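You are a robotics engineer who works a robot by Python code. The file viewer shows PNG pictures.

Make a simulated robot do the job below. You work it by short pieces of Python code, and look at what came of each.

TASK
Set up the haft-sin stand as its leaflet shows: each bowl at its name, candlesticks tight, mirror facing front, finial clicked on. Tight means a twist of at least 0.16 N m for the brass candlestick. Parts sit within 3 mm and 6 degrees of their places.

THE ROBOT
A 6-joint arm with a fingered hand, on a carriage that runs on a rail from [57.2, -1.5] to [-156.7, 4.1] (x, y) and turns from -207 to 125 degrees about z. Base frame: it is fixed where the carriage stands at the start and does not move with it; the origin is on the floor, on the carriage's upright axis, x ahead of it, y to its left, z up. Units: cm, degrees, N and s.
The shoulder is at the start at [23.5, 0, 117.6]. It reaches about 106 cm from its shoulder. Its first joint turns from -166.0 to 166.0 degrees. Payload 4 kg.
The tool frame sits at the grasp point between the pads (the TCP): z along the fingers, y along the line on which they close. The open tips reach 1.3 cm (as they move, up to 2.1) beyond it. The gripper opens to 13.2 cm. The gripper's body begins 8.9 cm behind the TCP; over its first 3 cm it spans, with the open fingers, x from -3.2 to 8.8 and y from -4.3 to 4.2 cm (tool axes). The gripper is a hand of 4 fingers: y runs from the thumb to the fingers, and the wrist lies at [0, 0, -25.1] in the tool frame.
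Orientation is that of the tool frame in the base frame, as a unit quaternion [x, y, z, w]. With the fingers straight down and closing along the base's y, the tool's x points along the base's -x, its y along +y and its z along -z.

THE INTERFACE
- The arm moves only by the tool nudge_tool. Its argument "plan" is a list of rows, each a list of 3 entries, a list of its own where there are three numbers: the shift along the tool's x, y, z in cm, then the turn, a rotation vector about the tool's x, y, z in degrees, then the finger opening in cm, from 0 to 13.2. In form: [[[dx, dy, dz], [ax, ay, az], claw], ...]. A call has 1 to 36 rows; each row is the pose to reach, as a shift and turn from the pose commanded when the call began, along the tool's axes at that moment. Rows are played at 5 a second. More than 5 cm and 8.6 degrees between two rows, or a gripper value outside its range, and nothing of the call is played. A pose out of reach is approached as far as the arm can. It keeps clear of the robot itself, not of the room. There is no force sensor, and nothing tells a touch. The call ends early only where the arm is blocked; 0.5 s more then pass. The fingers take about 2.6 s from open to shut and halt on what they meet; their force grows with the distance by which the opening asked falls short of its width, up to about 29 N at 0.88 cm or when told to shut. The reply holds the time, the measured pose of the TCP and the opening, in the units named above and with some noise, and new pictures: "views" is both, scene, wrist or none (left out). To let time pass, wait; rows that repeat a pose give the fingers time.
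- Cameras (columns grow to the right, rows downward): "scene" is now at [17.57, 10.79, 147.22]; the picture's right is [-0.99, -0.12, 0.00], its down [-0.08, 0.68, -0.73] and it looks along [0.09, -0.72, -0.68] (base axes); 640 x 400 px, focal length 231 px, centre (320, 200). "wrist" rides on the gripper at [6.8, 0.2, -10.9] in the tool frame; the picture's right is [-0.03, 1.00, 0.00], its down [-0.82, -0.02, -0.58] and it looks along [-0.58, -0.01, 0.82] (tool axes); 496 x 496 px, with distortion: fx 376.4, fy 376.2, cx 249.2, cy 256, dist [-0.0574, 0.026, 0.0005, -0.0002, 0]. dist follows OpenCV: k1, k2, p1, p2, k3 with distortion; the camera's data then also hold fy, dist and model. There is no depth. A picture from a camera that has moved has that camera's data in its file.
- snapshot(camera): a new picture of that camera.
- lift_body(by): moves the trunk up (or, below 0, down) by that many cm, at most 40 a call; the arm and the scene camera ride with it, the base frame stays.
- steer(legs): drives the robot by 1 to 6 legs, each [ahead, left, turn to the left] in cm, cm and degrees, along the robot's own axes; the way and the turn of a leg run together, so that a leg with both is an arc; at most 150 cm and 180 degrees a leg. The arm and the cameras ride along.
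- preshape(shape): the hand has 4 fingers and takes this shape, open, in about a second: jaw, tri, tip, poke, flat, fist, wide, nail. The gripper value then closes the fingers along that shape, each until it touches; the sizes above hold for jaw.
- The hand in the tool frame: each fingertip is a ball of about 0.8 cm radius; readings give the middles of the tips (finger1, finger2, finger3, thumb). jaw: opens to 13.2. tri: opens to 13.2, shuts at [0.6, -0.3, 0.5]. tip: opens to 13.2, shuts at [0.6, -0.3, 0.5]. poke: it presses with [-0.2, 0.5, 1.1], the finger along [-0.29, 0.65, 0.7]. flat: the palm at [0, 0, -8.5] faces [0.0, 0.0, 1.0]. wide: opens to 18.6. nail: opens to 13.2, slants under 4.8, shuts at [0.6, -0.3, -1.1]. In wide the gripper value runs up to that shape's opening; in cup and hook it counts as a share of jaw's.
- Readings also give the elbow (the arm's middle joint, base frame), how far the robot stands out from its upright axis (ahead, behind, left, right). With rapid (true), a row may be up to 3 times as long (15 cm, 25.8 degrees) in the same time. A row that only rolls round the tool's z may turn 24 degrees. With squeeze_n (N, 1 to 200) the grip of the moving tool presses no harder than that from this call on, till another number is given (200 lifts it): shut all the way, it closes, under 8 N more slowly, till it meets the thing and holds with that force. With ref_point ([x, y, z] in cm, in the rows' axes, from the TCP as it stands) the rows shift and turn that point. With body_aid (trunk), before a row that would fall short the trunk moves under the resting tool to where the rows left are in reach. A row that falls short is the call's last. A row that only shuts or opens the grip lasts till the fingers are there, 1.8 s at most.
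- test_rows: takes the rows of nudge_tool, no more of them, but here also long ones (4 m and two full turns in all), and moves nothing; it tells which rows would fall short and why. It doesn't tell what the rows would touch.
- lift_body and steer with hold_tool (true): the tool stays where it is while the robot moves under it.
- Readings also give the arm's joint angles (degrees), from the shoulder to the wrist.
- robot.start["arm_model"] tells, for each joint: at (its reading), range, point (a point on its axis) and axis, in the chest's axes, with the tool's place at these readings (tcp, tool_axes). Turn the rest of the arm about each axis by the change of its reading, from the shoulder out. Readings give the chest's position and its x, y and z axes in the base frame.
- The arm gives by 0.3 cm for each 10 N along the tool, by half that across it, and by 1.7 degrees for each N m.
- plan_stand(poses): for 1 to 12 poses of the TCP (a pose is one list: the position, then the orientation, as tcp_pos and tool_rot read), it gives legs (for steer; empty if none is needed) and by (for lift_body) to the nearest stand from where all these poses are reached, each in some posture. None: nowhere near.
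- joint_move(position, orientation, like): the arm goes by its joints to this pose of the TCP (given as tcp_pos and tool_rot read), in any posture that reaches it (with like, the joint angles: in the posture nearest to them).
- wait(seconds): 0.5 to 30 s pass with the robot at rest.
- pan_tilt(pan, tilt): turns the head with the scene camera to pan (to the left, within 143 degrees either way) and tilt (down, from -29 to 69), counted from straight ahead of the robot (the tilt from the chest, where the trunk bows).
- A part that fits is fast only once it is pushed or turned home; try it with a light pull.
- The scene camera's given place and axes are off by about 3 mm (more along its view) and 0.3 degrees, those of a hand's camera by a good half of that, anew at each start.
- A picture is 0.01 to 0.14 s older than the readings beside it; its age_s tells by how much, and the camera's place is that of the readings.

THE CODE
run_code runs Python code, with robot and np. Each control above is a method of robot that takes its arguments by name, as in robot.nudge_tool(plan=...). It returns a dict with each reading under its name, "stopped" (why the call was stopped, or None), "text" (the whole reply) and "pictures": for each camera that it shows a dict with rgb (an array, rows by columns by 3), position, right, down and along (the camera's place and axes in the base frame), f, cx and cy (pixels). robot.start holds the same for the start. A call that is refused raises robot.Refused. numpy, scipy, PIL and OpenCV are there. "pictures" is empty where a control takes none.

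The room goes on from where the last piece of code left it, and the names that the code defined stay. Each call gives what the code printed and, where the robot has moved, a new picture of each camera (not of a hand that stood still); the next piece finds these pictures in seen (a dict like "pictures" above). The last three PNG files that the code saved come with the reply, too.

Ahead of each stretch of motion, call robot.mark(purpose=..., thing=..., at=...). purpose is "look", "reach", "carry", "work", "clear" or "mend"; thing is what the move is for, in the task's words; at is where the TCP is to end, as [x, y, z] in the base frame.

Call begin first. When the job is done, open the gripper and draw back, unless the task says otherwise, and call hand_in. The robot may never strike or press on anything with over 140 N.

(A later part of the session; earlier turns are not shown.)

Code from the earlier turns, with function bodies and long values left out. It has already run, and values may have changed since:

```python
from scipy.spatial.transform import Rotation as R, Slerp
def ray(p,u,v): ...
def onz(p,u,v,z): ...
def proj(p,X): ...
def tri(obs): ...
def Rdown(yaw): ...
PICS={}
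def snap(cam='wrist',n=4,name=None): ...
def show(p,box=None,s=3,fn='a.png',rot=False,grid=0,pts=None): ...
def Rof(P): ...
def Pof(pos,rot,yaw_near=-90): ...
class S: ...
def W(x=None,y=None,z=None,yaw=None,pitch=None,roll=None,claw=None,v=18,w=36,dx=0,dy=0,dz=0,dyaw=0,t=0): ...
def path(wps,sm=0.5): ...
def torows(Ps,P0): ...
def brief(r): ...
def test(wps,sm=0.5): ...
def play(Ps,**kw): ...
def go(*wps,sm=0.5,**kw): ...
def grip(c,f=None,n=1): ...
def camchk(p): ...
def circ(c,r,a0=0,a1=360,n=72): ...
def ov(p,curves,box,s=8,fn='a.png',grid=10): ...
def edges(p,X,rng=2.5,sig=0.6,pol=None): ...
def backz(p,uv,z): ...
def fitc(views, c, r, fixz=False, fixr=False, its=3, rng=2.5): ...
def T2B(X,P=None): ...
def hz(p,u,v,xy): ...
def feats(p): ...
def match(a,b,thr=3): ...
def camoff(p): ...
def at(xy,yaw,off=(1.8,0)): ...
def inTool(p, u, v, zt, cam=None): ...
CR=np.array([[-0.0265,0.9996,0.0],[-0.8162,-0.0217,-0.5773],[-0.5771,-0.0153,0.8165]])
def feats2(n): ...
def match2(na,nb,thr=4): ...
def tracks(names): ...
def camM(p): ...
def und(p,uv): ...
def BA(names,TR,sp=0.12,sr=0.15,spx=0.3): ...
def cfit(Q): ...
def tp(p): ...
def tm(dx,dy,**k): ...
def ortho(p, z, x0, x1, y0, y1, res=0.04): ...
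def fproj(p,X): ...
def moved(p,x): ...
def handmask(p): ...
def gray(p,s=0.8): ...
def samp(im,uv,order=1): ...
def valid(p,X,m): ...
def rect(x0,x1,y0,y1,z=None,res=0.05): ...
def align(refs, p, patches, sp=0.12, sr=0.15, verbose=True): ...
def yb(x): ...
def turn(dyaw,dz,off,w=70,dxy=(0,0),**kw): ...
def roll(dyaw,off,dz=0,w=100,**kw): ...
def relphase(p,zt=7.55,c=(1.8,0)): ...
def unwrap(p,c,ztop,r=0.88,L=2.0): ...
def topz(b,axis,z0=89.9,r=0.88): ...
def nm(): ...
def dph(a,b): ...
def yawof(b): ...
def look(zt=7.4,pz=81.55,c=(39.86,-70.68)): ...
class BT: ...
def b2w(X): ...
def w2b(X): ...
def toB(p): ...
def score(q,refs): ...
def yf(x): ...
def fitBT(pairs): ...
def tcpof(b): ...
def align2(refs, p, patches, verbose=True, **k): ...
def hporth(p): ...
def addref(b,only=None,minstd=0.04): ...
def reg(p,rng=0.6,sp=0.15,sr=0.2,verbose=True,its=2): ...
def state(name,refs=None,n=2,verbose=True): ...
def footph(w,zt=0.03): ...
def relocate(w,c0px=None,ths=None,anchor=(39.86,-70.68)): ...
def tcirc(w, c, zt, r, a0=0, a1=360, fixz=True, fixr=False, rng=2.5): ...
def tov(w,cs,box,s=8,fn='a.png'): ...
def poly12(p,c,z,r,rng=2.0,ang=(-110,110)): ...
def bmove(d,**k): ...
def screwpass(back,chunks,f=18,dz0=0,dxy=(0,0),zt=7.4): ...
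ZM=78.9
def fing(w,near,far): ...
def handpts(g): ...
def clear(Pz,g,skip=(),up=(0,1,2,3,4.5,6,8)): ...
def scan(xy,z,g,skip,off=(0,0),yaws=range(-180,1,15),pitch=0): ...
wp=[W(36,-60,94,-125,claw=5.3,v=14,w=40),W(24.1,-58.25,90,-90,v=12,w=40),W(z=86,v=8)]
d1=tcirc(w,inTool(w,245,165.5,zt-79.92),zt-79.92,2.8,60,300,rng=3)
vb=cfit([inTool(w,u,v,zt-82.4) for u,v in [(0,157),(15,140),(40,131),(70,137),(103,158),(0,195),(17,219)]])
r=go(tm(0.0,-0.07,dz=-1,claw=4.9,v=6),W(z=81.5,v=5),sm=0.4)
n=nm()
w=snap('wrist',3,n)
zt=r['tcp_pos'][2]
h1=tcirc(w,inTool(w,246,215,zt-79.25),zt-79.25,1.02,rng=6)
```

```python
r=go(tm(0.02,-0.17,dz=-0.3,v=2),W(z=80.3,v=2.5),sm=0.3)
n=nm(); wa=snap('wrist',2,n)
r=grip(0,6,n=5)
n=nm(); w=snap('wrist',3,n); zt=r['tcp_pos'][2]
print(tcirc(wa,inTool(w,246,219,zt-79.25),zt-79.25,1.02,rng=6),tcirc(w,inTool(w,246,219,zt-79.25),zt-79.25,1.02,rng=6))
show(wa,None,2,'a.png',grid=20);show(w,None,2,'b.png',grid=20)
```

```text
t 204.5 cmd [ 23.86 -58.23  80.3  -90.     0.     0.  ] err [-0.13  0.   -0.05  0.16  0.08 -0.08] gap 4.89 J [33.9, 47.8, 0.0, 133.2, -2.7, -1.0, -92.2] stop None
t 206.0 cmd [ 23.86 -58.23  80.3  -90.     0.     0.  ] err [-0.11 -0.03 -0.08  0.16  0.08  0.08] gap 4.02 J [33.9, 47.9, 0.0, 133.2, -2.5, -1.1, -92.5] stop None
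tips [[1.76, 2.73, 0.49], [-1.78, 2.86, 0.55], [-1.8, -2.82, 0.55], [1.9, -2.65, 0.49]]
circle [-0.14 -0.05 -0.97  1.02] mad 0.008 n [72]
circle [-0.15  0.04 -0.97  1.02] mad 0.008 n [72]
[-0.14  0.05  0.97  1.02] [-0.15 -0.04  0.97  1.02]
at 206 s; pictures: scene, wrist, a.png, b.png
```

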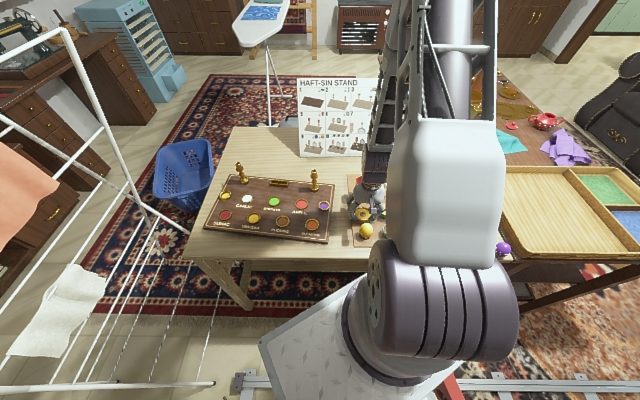

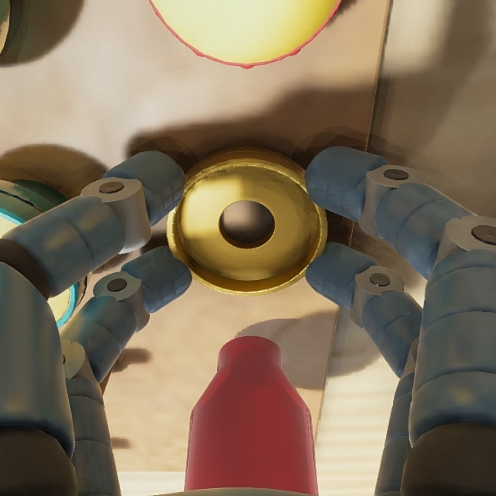

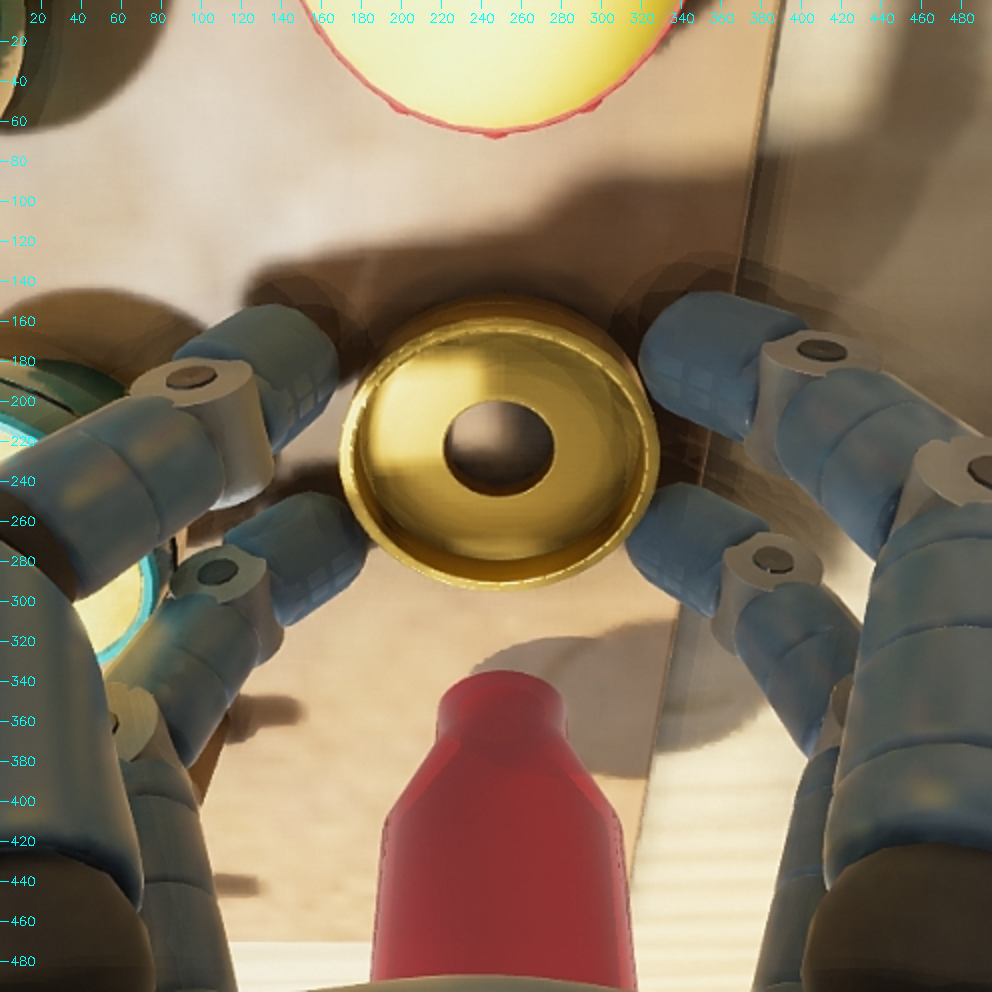

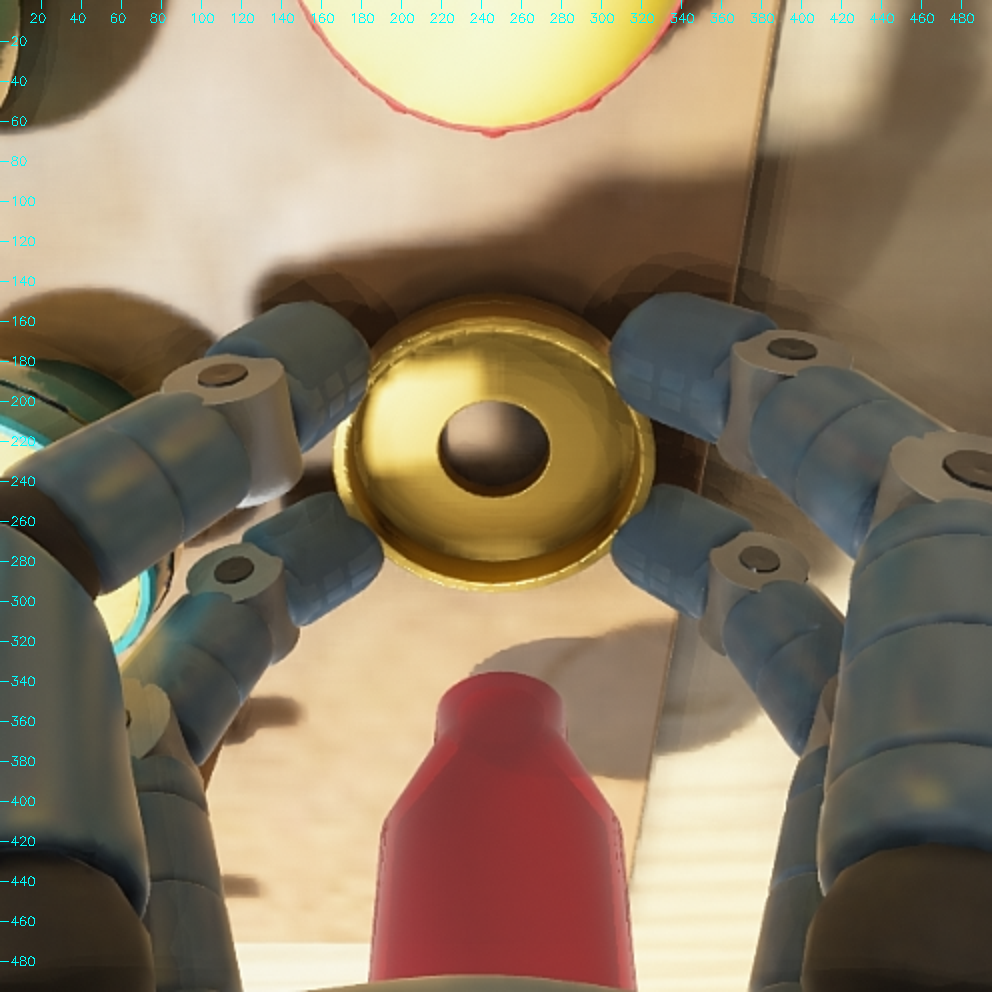

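```python
CS1=np.array([39.83,-70.68,89.62]); CS2=np.array([66.83,-71.88,89.65])
cw=b2w(CS1); print(cw)
x,y=at(cw[:2],-25,(-0.1,-0.04))
robot.mark(purpose='carry',thing='first brass drip dish onto its candlestick',at=[x,y,88.2])
r=go(W(z=83,v=5),W(z=90,v=10),W(28,-60,93,-75,v=12),W(x,y,92.6,-25,v=13),W(z=91.7,v=4),sm=0.5); print(r['fingertips'])
n=nm(); w,b,t=state(n,n=3); show(w,(140,70,360,320),5,'a.png',grid=10)
```

```text
[ 40.39 -69.32  89.62]
t 210.3 cmd [ 40.32 -69.24  91.7  -25.     0.     0.  ] err [-0.21 -0.28 -0.07 -0.07  0.11 -0.02] gap 4.02 J [13.7, 38.4, 0.0, 114.4, 0.1, 27.3, -139.6] stop None
[[1.76, 2.73, 0.49], [-1.78, 2.86, 0.55], [-1.8, -2.82, 0.55], [1.9, -2.65, 0.49]]
reg [ 0.08  0.12 -0.11  0.12  0.04  0.02] n 29 inl 26 sd [0.03 0.07 0.02 0.17 0.05 0.02]
w151 tcp(board) [ 39.58 -70.56  91.57] world minus cmd [-0.16  0.07 -0.13]
at 210 s; pictures: scene, wrist, a.png
```

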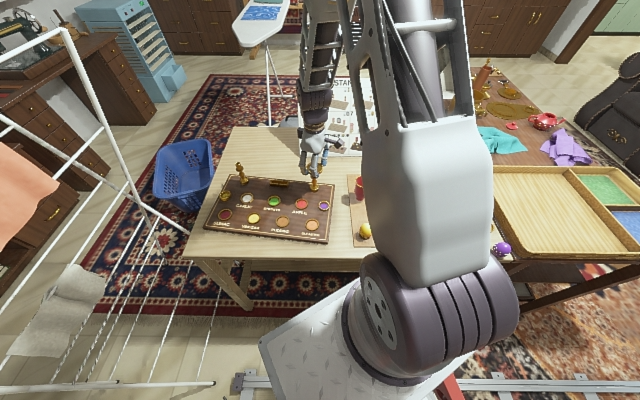

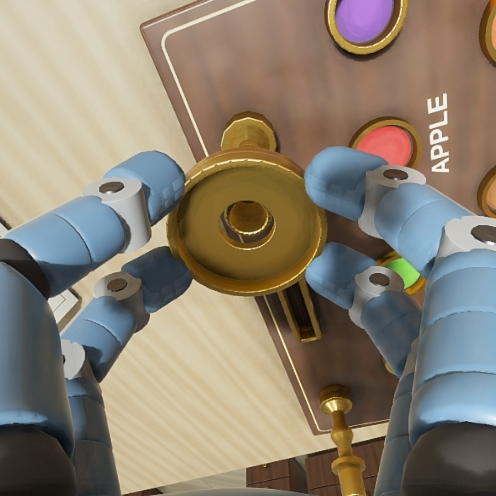

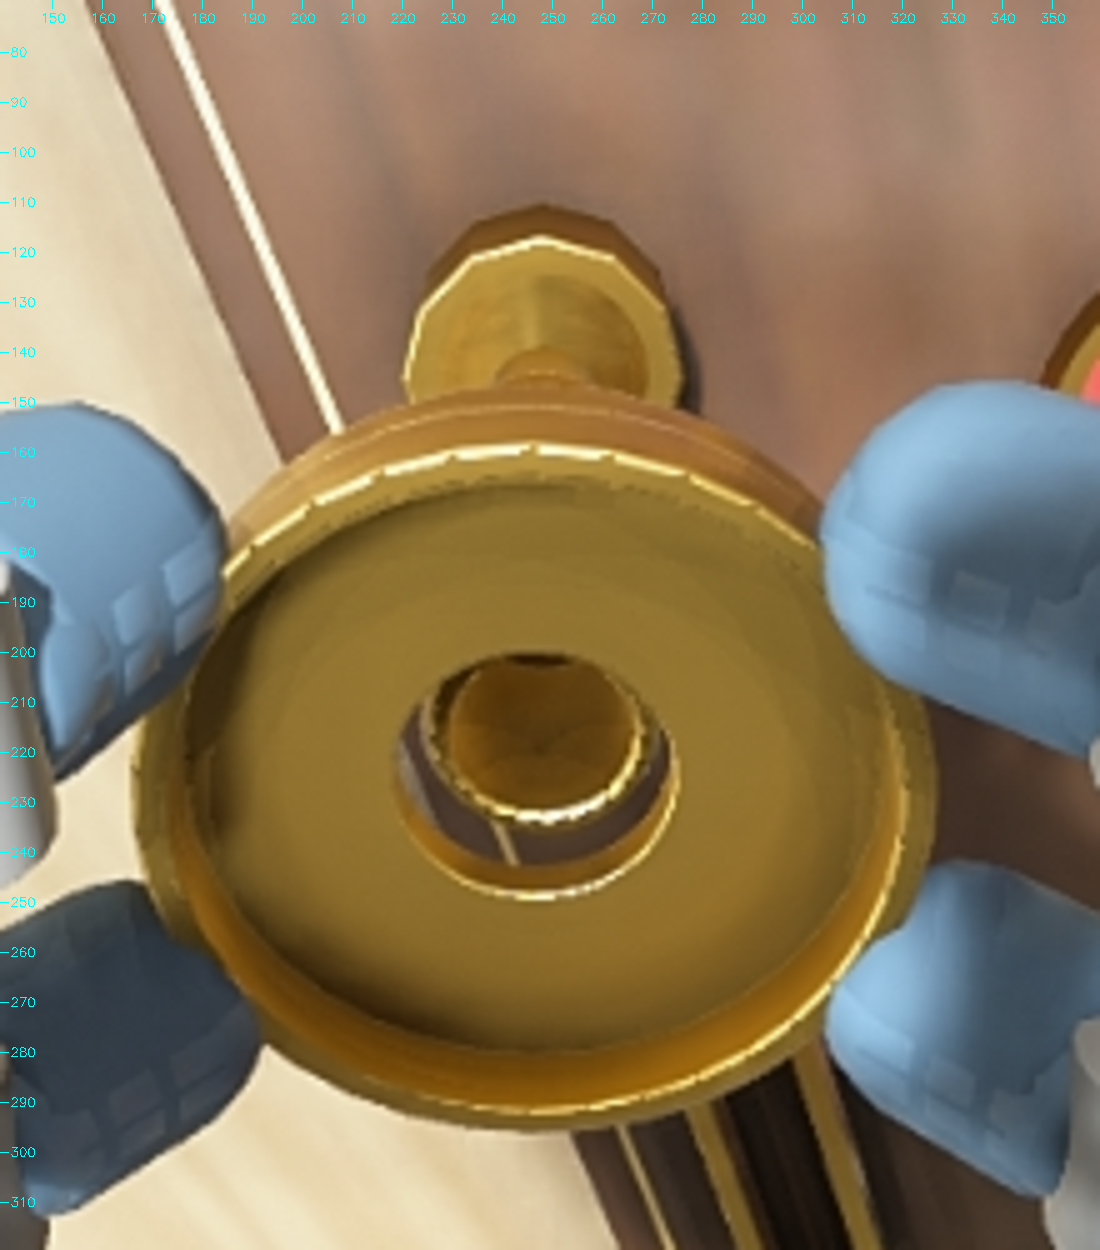

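```python
zf=t[2]-81.47; zs=t[2]-89.62
f=poly12(tp(w),inTool(w,248,142,zf)[:2]*[1,-1],-zf,1.56,ang=(-85,85)); print('foot',f[0],-f[1],f[3:])
print('top',cfit([inTool(w,u,v,zs) for u,v in [(223.5,215),(272,214),(248,235.3),(231,229),(265,229)]]), tcirc(w,inTool(w,248,214,zs),zs,0.92,110,250,rng=1.5))
print('hole',tcirc(w,inTool(w,247,224.5,0.88),0.88,1.02,rng=2))
print('by registration',(camM(b)*R.from_matrix(CR.T).inv()).inv().apply(CS1-t))
```

```text
foot -0.2866449173803047 -0.006096685550834898 [1.59 0.01]
circle [-0.24  0.03 -1.95  0.9 ] mad 0.017 n [65]
top (array([-0.27,  0.01,  0.94]), array([ 0.  , -0.  ,  0.  , -0.01,  0.  ])) [-0.24 -0.03  1.95  0.9 ]
circle [-0.1   0.04 -0.88  1.  ] mad 0.005 n [66]
hole [-0.1  -0.04  0.88  1.  ]
by registration [-0.27 -0.03  1.95]
at 210 s; pictures: none, as the robot has not moved
```

```python
r=go(tm(-0.17,0.03,dz=-0.35,v=1.5),W(z=90.35,v=1.5),sm=0.3)
n=nm(); w,b,t=state(n,n=2); print('axis in tool',(camM(b)*R.from_matrix(CR.T).inv()).inv().apply(CS1-t)); show(w,(140,70,360,320),5,'a.png',grid=10)
```

```text
t 212.2 cmd [ 40.48 -69.28  90.35 -25.     0.     0.  ] err [-0.04  0.09 -0.01 -0.18  0.11 -0.02] gap 4.02 J [13.5, 39.8, 0.0, 114.3, 0.1, 25.8, -139.2] stop None
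reg [-0.04  0.11 -0.13 -0.01  0.08 -0.06] n 32 inl 29 sd [0.02 0.06 0.02 0.15 0.05 0.02]
w152 tcp(board) [ 39.82 -70.51  90.29] world minus cmd [-0.09  0.14 -0.06]
axis in tool [-0.07 -0.16  0.67]
at 212 s; pictures: scene, wrist, a.png
```

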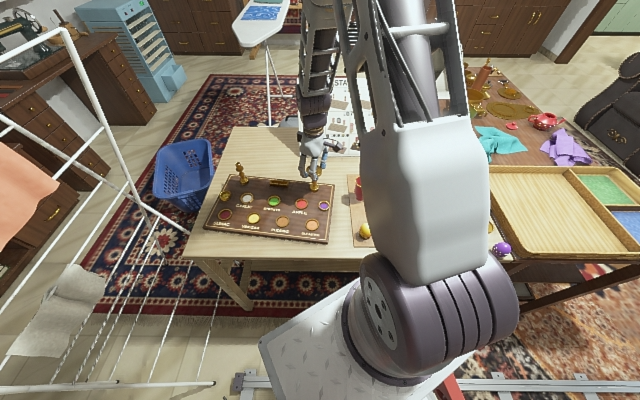

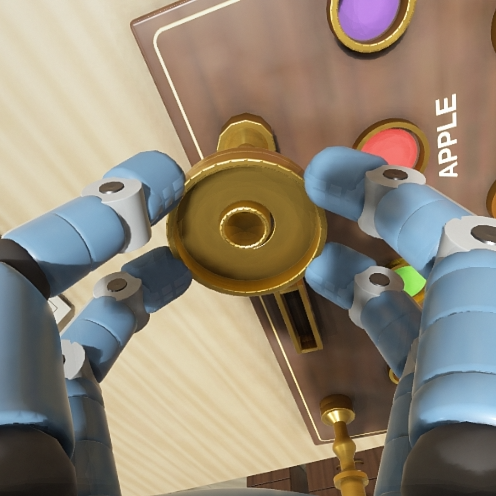

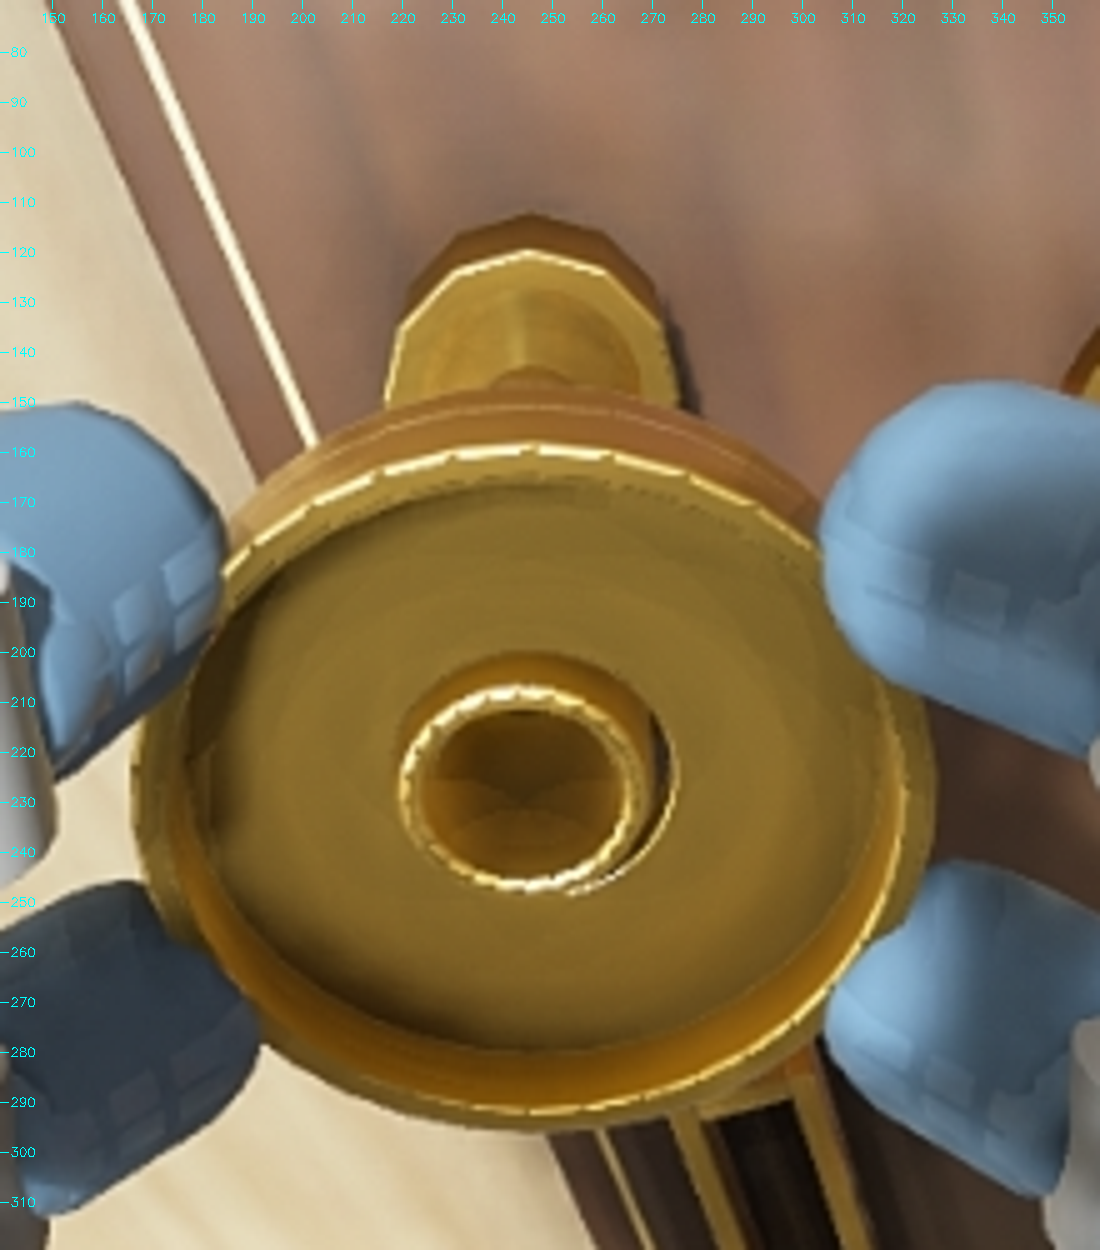

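```python
r=go(tm(0,-0.09,dz=-0.4,v=2.5),W(z=88.0,v=2.5),sm=0.4)
n=nm(); w,b,t=state(n,n=2); print('axis in tool',(camM(b)*R.from_matrix(CR.T).inv()).inv().apply(CS1-t)); show(w,(140,70,360,320),5,'a.png',grid=10)
```

```text
t 214.1 cmd [ 40.45 -69.36  88.   -25.     0.     0.  ] err [-0.17 -0.01  0.27 -0.18  0.11 -0.02] gap 4.15 J [13.6, 42.2, 0.0, 113.9, 0.3, 23.7, -139.6] stop None
reg [ 0.06  0.19 -0.08  0.12 -0.05 -0.04] n 29 inl 26 sd [0.02 0.06 0.02 0.17 0.05 0.02]
w153 tcp(board) [ 39.74 -70.68  88.37] world minus cmd [-0.14  0.06  0.37]
axis in tool [-0.09  0.03 -1.25]
at 214 s; pictures: scene, wrist, a.png
```

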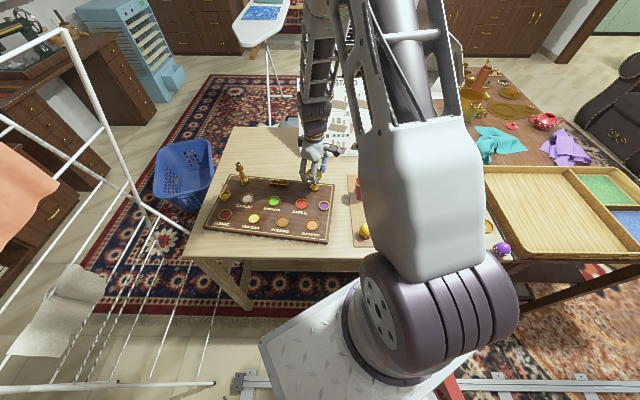

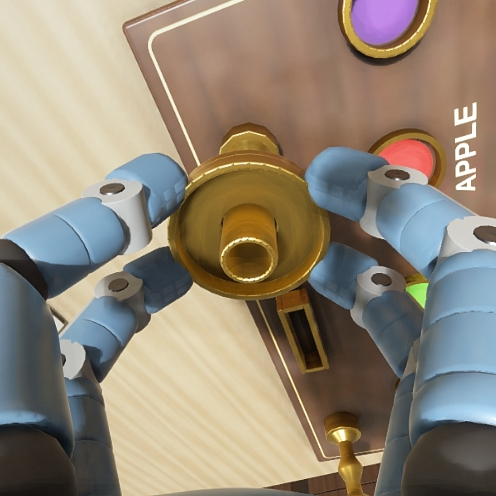

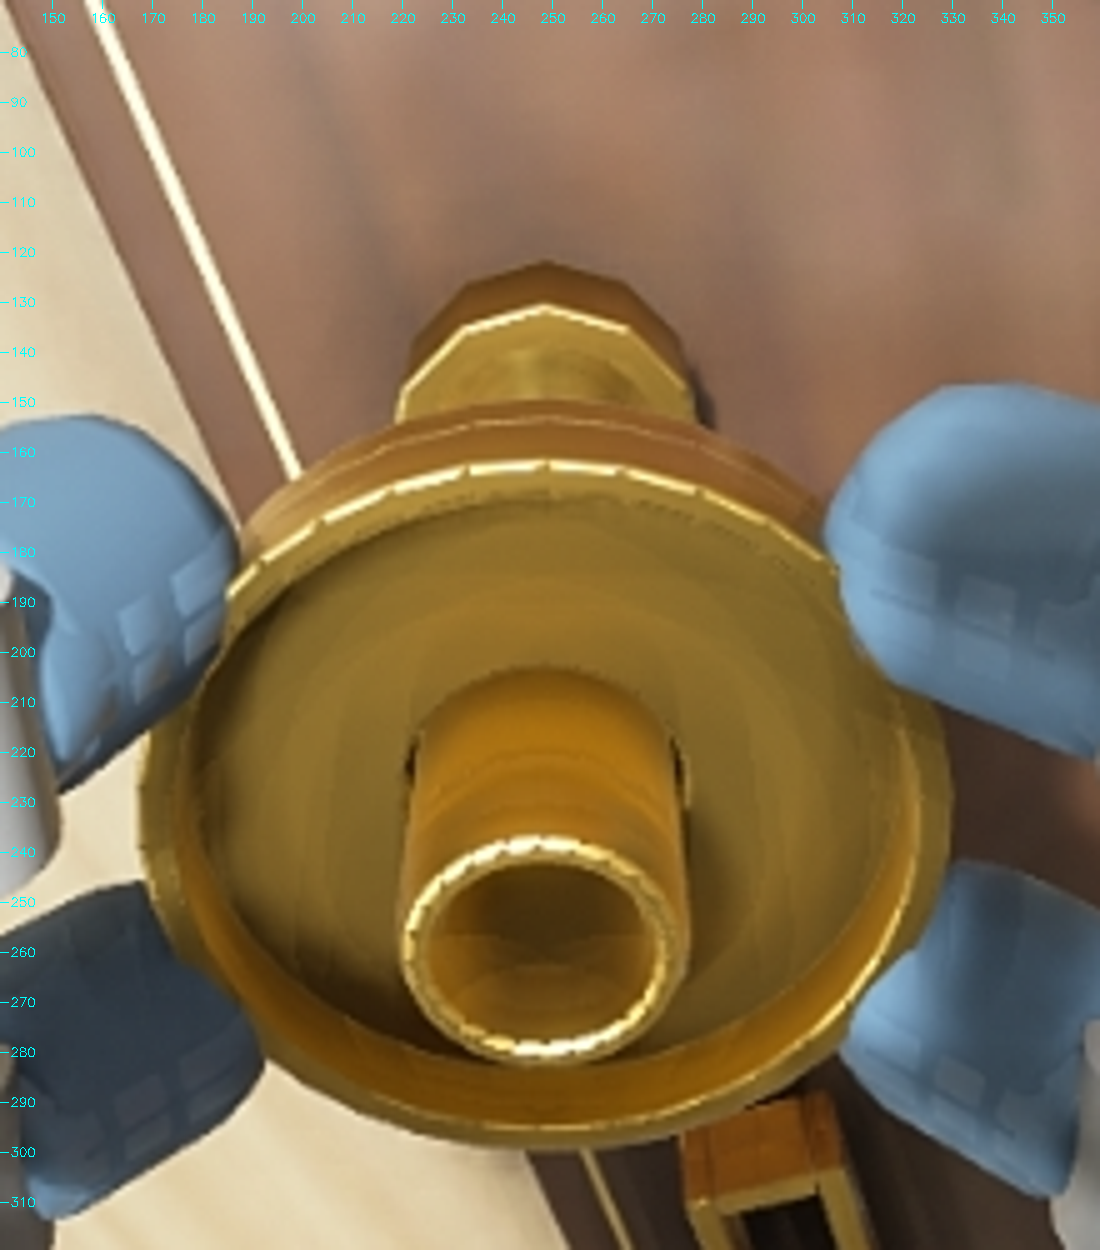

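```python
robot.mark(purpose='clear',thing='first brass drip dish',at=[40.4,-69.4,93])
r=go(W(dz=0.3,claw=5.7,t=0.6),W(t=0.3),W(z=93,v=8),sm=0.3)
n=nm(); wa,b,t=state(n,n=2); show(wa,(140,70,360,320),4,'b.png',grid=10)
robot.mark(purpose='reach',thing='second brass drip dish',at=[-17,-52.7,80])
wp=[W(20,-62,94.5,-50,v=18),W(-17,-52.7,91,-90,v=19),W(z=85.5,v=9)]
r=go(*wp,sm=0.6)
n=nm(); w=snap('wrist',3,n); show(w,None,2.5,'a.png',grid=20); print(n)
```

```text
t 217.8 cmd [ 40.45 -69.36  93.   -25.     0.     0.  ] err [-0.08 -0.03 -0.05 -0.18  0.    0.  ] gap 5.62 J [13.5, 36.9, 0.0, 114.2, 0.1, 28.8, -139.3] stop None
reg [ 0.01  0.18 -0.19 -0.04 -0.02 -0.05] n 34 inl 31 sd [0.02 0.06 0.02 0.14 0.04 0.02]
w154 tcp(board) [ 39.78 -70.61  92.9 ] world minus cmd [-0.1   0.12 -0.1 ]
t 222.6 cmd [-17.  -52.7  85.5 -90.    0.    0. ] err [ 0.01  0.12 -0.15 -0.16 -0.24  0.08] gap 5.62 J [83.2, 48.3, 0.0, 106.4, -0.5, 25.4, -143.5] stop None
w155
at 223 s; pictures: scene, wrist, b.png, a.png
```

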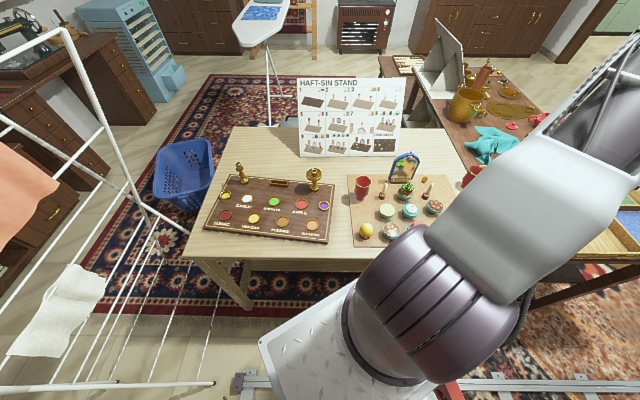

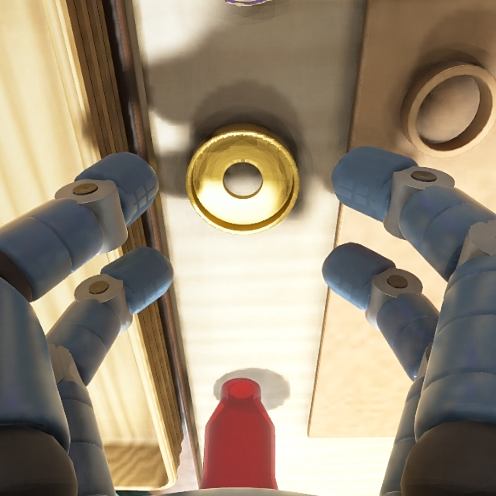

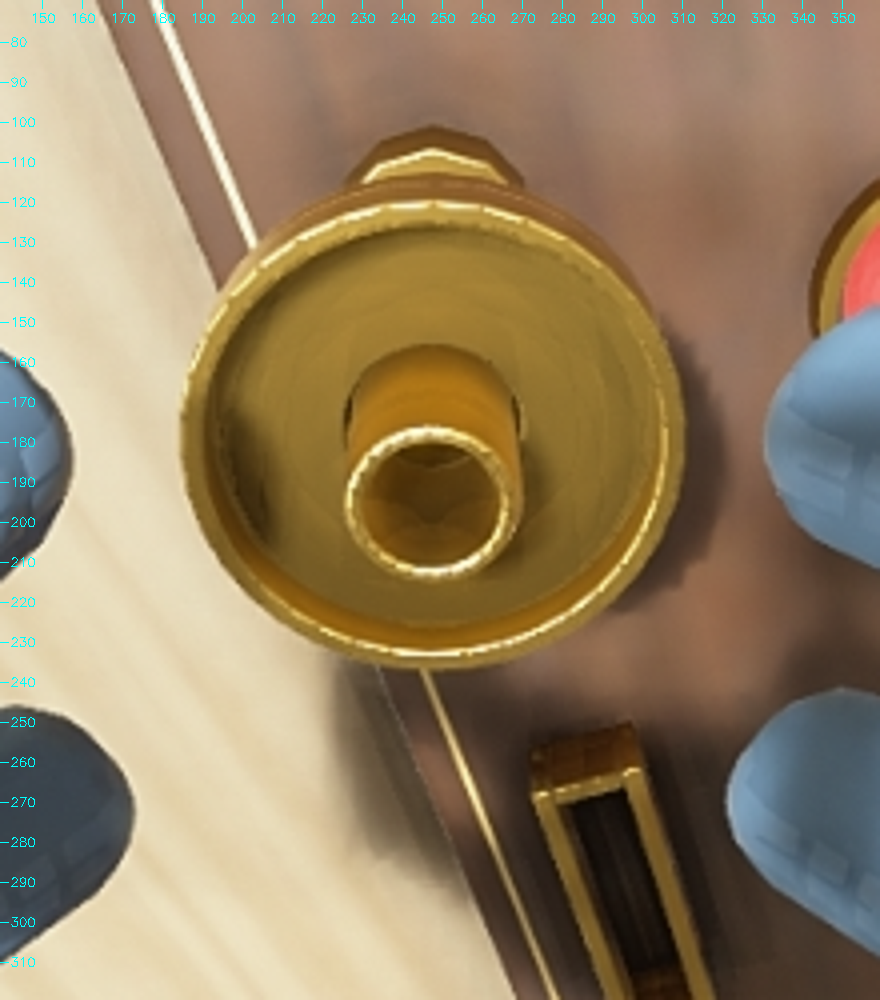

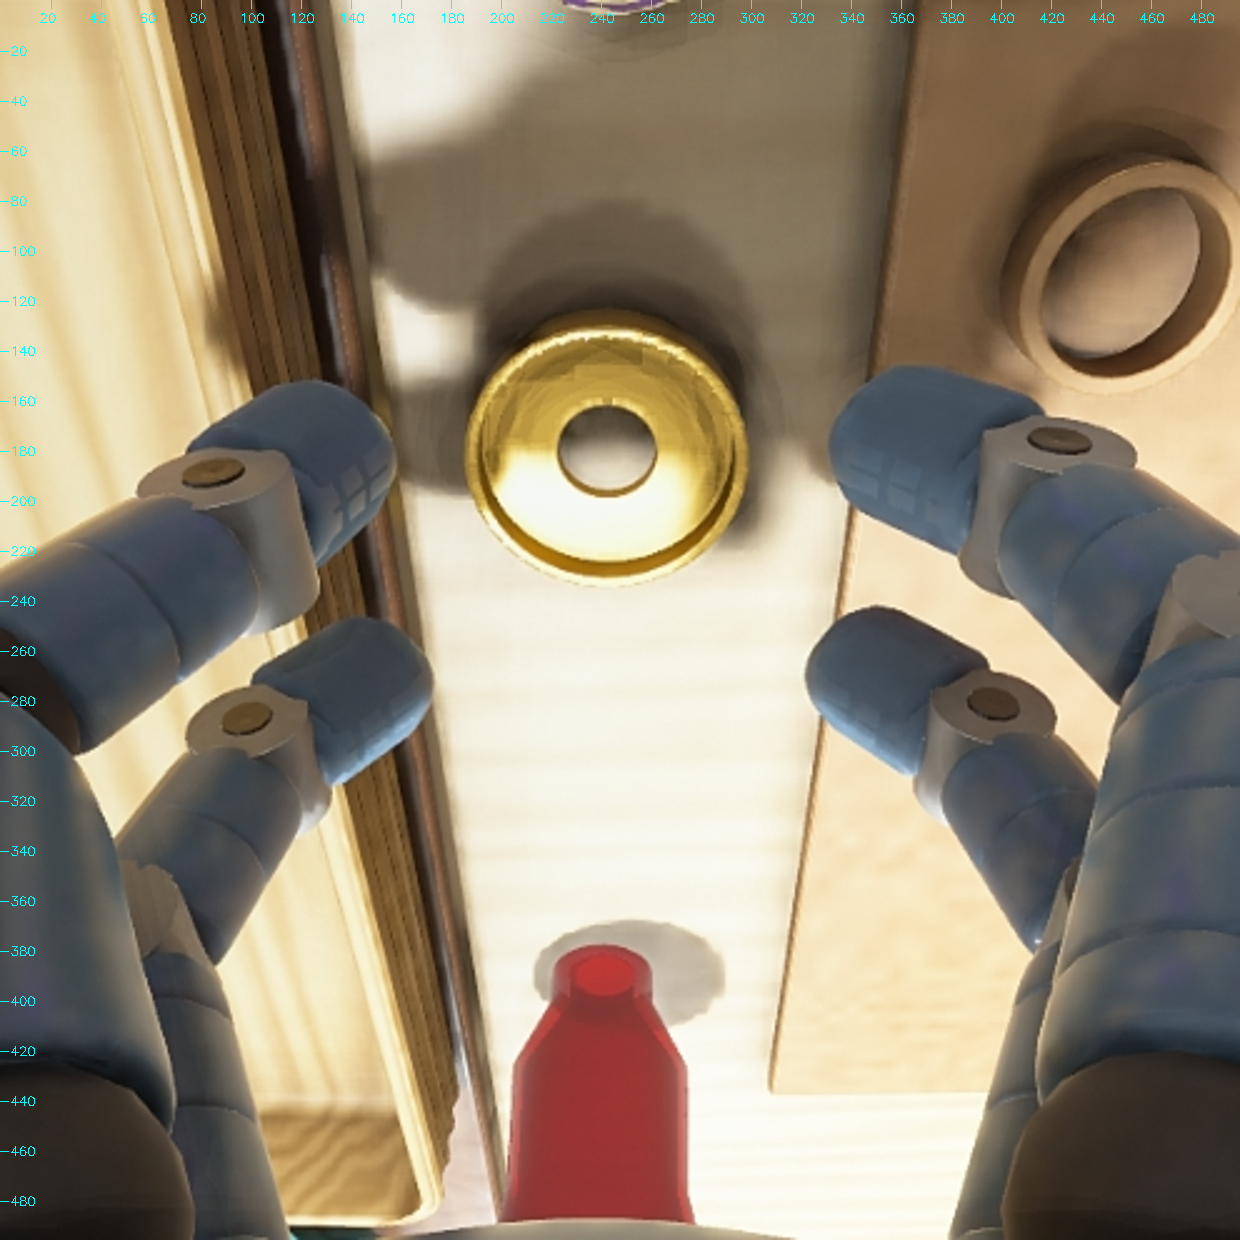

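```python
zt=S.last['tcp_pos'][2]
h2=tcirc(w,inTool(w,242.5,180,zt-79.0),zt-79.0,1.02,rng=3); print('hole',h2)
show(w,(40,0,260,496),2.4,'a.png',grid=20); show(PICS['w117'],(0,180,270,400),5,'b.png',grid=10)
```

```text
circle [-0.79  0.29 -6.35  0.98] mad 0.005 n [72]
hole [-0.79 -0.29  6.35  0.98]
at 223 s; pictures: a.png, b.png
```

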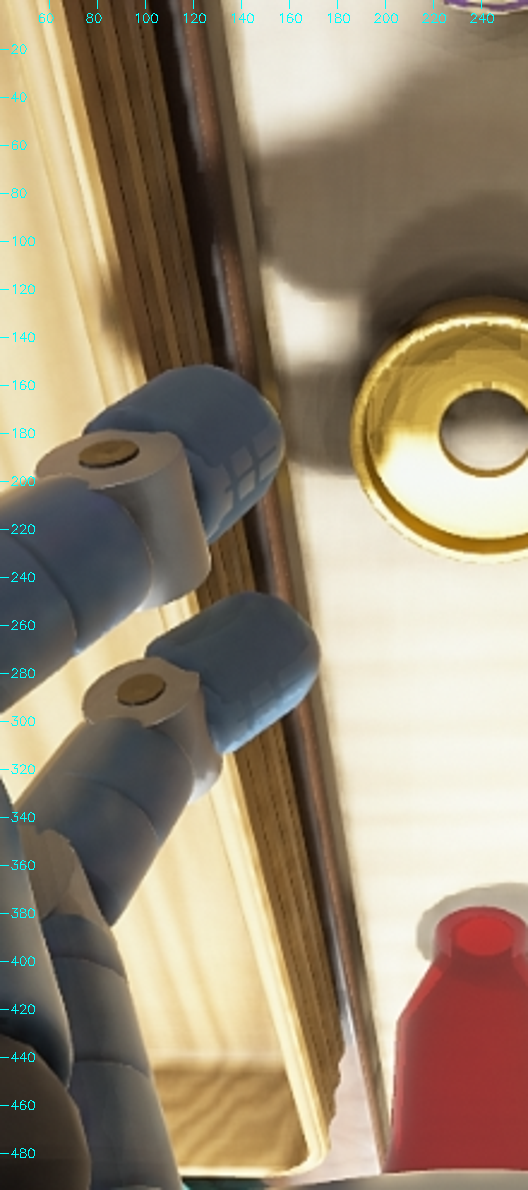

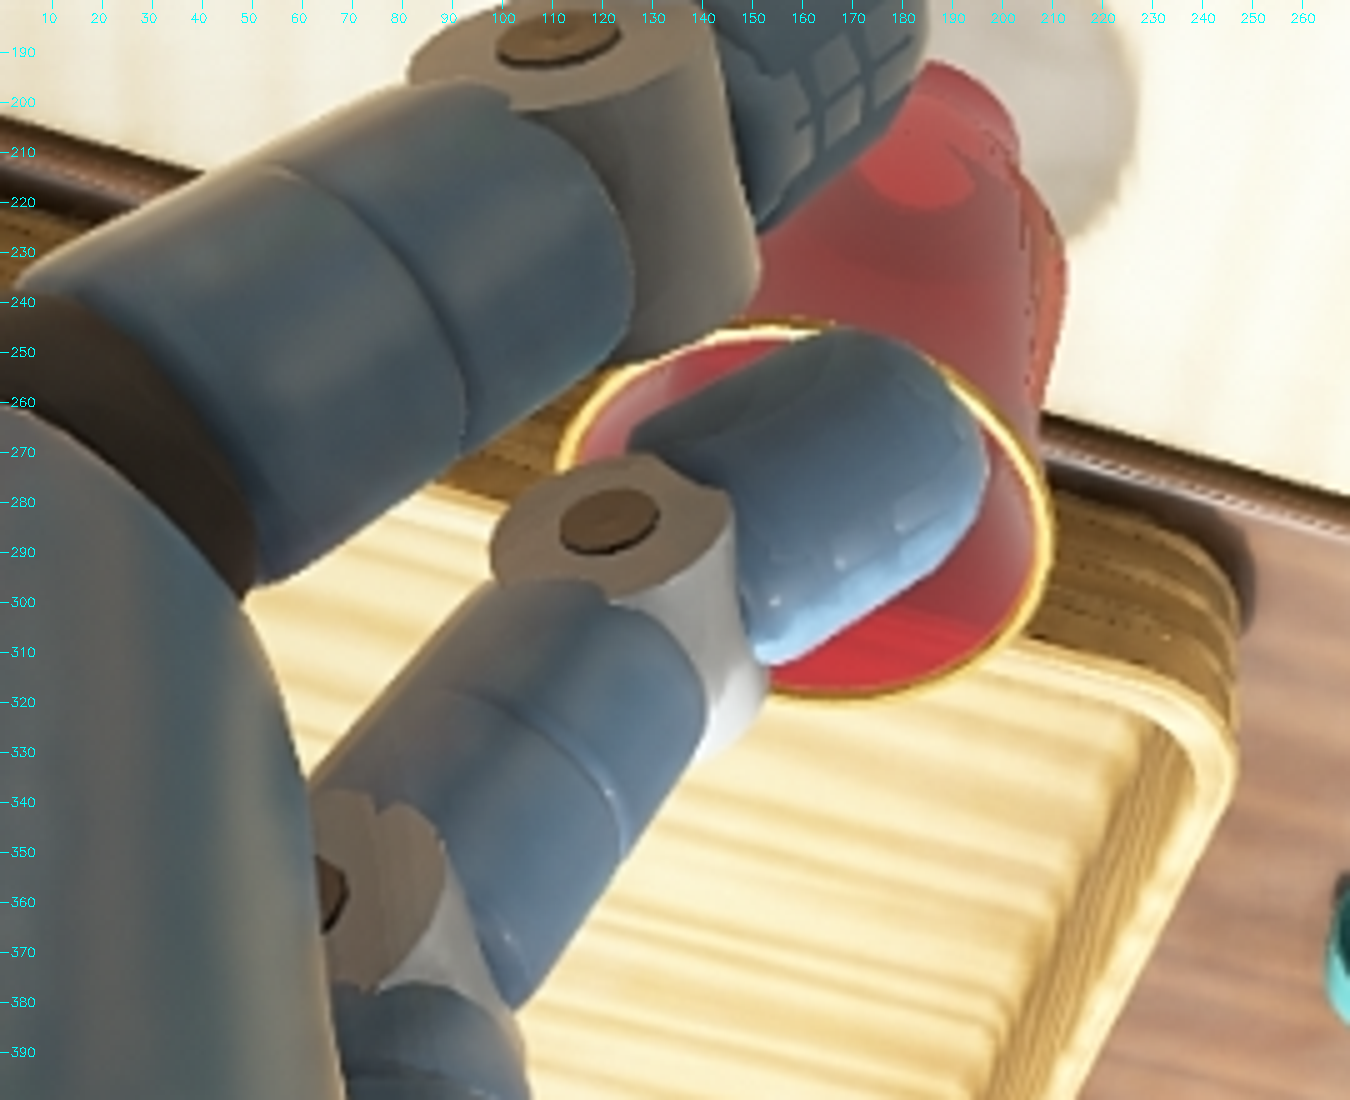

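```python
def line2(pa,a1,a2,pb,b1,b2,ys=(-53,)):
    def pl(p,u,v):
        o,d1=ray(p,*u);o,d2=ray(p,*v);n=np.cross(d1,d2);return n,n@o
    (n1,c1),(n2,c2)=pl(pa,a1,a2),pl(pb,b1,b2)
    return [np.linalg.solve(np.array([n1,n2,[0,1,0]]),[c1,c2,y]) for y in ys]
w117=PICS['w117']
print('tray rim',line2(w,(66,0),(165,420),w117,(85,275),(203,307),(-53,-65)))
print('table edge',line2(w,(133,20),(198,470),w117,(0,202),(270,278.5),(-53,-65)))
print('mat corner',tri([(w,307.5,436.5),(w117,286,170),(PICS['w118'],294.5,198.5)]))
print('shade2 foot',tri([(w,241,390),(w117,183,211)]))
for z in (78.9,79.2,79.5): print(z,cfit([onz(w,u,v,z) for u,v in [(185.5,181),(298.5,181),(242,233.5),(242,130)]]))
w147=PICS['w147']
for z in (79.92,): print(z,cfit([onz(w147,u,v,z) for u,v in [(185.5,165),(304,165),(245,221.3),(245,110)]]))
```

```text
tray rim [array([-22.86, -53.  ,  81.98]), array([-22.96, -65.  ,  82.37])]
table edge [array([-22.08, -53.  ,  77.49]), array([-22.58, -65.  ,  77.22])]
mat corner (array([-12.48, -77.38,  78.89]), [array([ 0.6, -0.5]), array([0.1, 0.2]), array([-0.1,  0.9])])
shade2 foot (array([-18.12, -71.35,  78.31]), [array([ 0., -0.]), array([-0.,  0.])])
78.9 (array([-17.37, -53.64,   2.82]), array([ 0.01,  0.01, -0.01, -0.01]))
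79.2 (array([-17.36, -53.5 ,   2.78]), array([ 0.01,  0.01, -0.01, -0.01]))
79.5 (array([-17.35, -53.36,   2.73]), array([ 0.01,  0.01, -0.01, -0.01]))
79.92 (array([ 23.75, -58.38,   2.81]), array([ 0.01,  0.01, -0.01, -0.01]))
at 223 s; pictures: none, as the robot has not moved
```

```python
ZT=78.1
q=tcirc(w,inTool(w,242.5,180,zt-78.45),zt-78.45,1.0,rng=3); c=T2B([q[0],q[1],0])[0]; print(c)
r=go(W(c[0],c[1],84.5,-145,claw=5.5,w=40),W(z=81,yaw=-162,v=6),sm=0.4)
n=nm(); w=snap('wrist',3,n); zt=r['tcp_pos'][2]
for z in (78.2,78.45): print('hole',z,tcirc(w,inTool(w,246,203,zt-z),zt-z,1.02,rng=7))
show(w,None,2.5,'a.png',grid=20)
```

```text
circle [-1.03  0.31 -6.9   1.02] mad 0.005 n [72]
[-17.31 -53.73  85.5 ]
t 225.5 cmd [ -17.31  -53.73   81.   -162.      0.      0.  ] err [-0.13  0.07 -0.11 -0.05 -0.13  0.1 ] gap 5.46 J [82.5, 54.3, 0.0, 102.8, -0.2, 23.0, -71.1] stop None
circle [ 0.09  0.16 -2.69  1.03] mad 0.004 n [72]
hole 78.2 [ 0.09 -0.16  2.69  1.03]
circle [ 0.21  0.15 -2.44  1.01] mad 0.004 n [72]
hole 78.45 [ 0.21 -0.15  2.44  1.01]
at 225 s; pictures: scene, wrist, a.png
```

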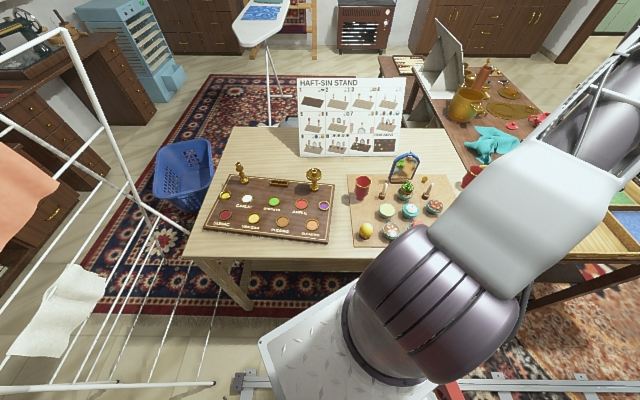

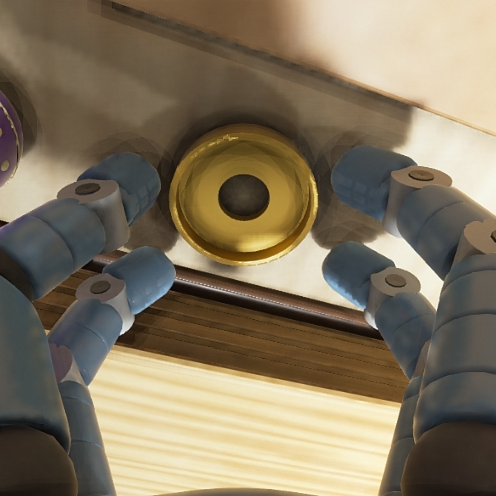

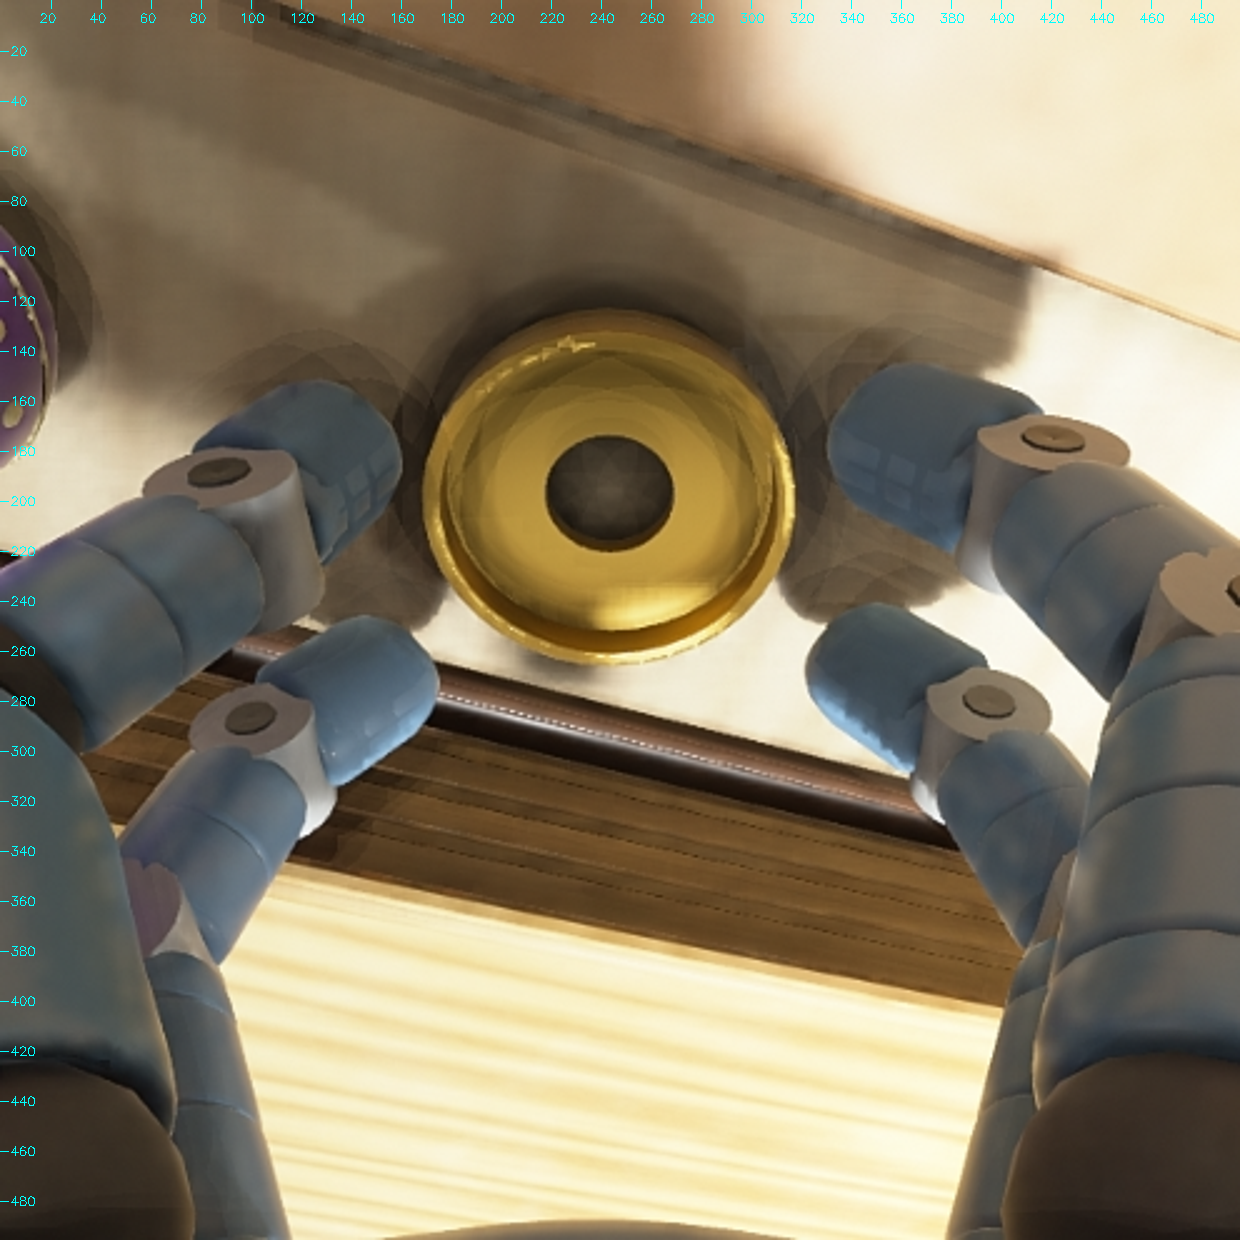

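```python
r=go(tm(0.27,-0.14,dz=-0.3,v=2),W(z=79.6,v=2.5),sm=0.3)
r=grip(0,6,n=6)
n=nm(); w=snap('wrist',3,n); print(tcirc(w,inTool(w,247,223,0.88),0.88,1.02,rng=5))
show(w,None,2,'b.png',grid=20)
```

```text
t 226.6 cmd [ -17.09  -53.52   79.6  -162.      0.      0.  ] err [-0.14  0.11 -0.12  0.06 -0.13  0.1 ] gap 5.46 J [82.6, 55.7, 0.0, 102.7, -0.2, 21.7, -71.3] stop None
t 228.8 cmd [ -17.09  -53.52   79.6  -162.      0.      0.  ] err [-0.14  0.1  -0.09  0.06 -0.13  0.1 ] gap 3.99 J [82.6, 55.7, 0.0, 102.7, -0.2, 21.7, -71.3] stop None
tips [[1.81, 2.7, 0.57], [-1.73, 2.72, 0.52], [-1.84, -2.81, 0.56], [1.91, -2.7, 0.52]]
circle [ 0.05  0.07 -0.88  1.  ] mad 0.004 n [72]
[ 0.05 -0.07  0.88  1.  ]
at 229 s; pictures: scene, wrist, b.png
```

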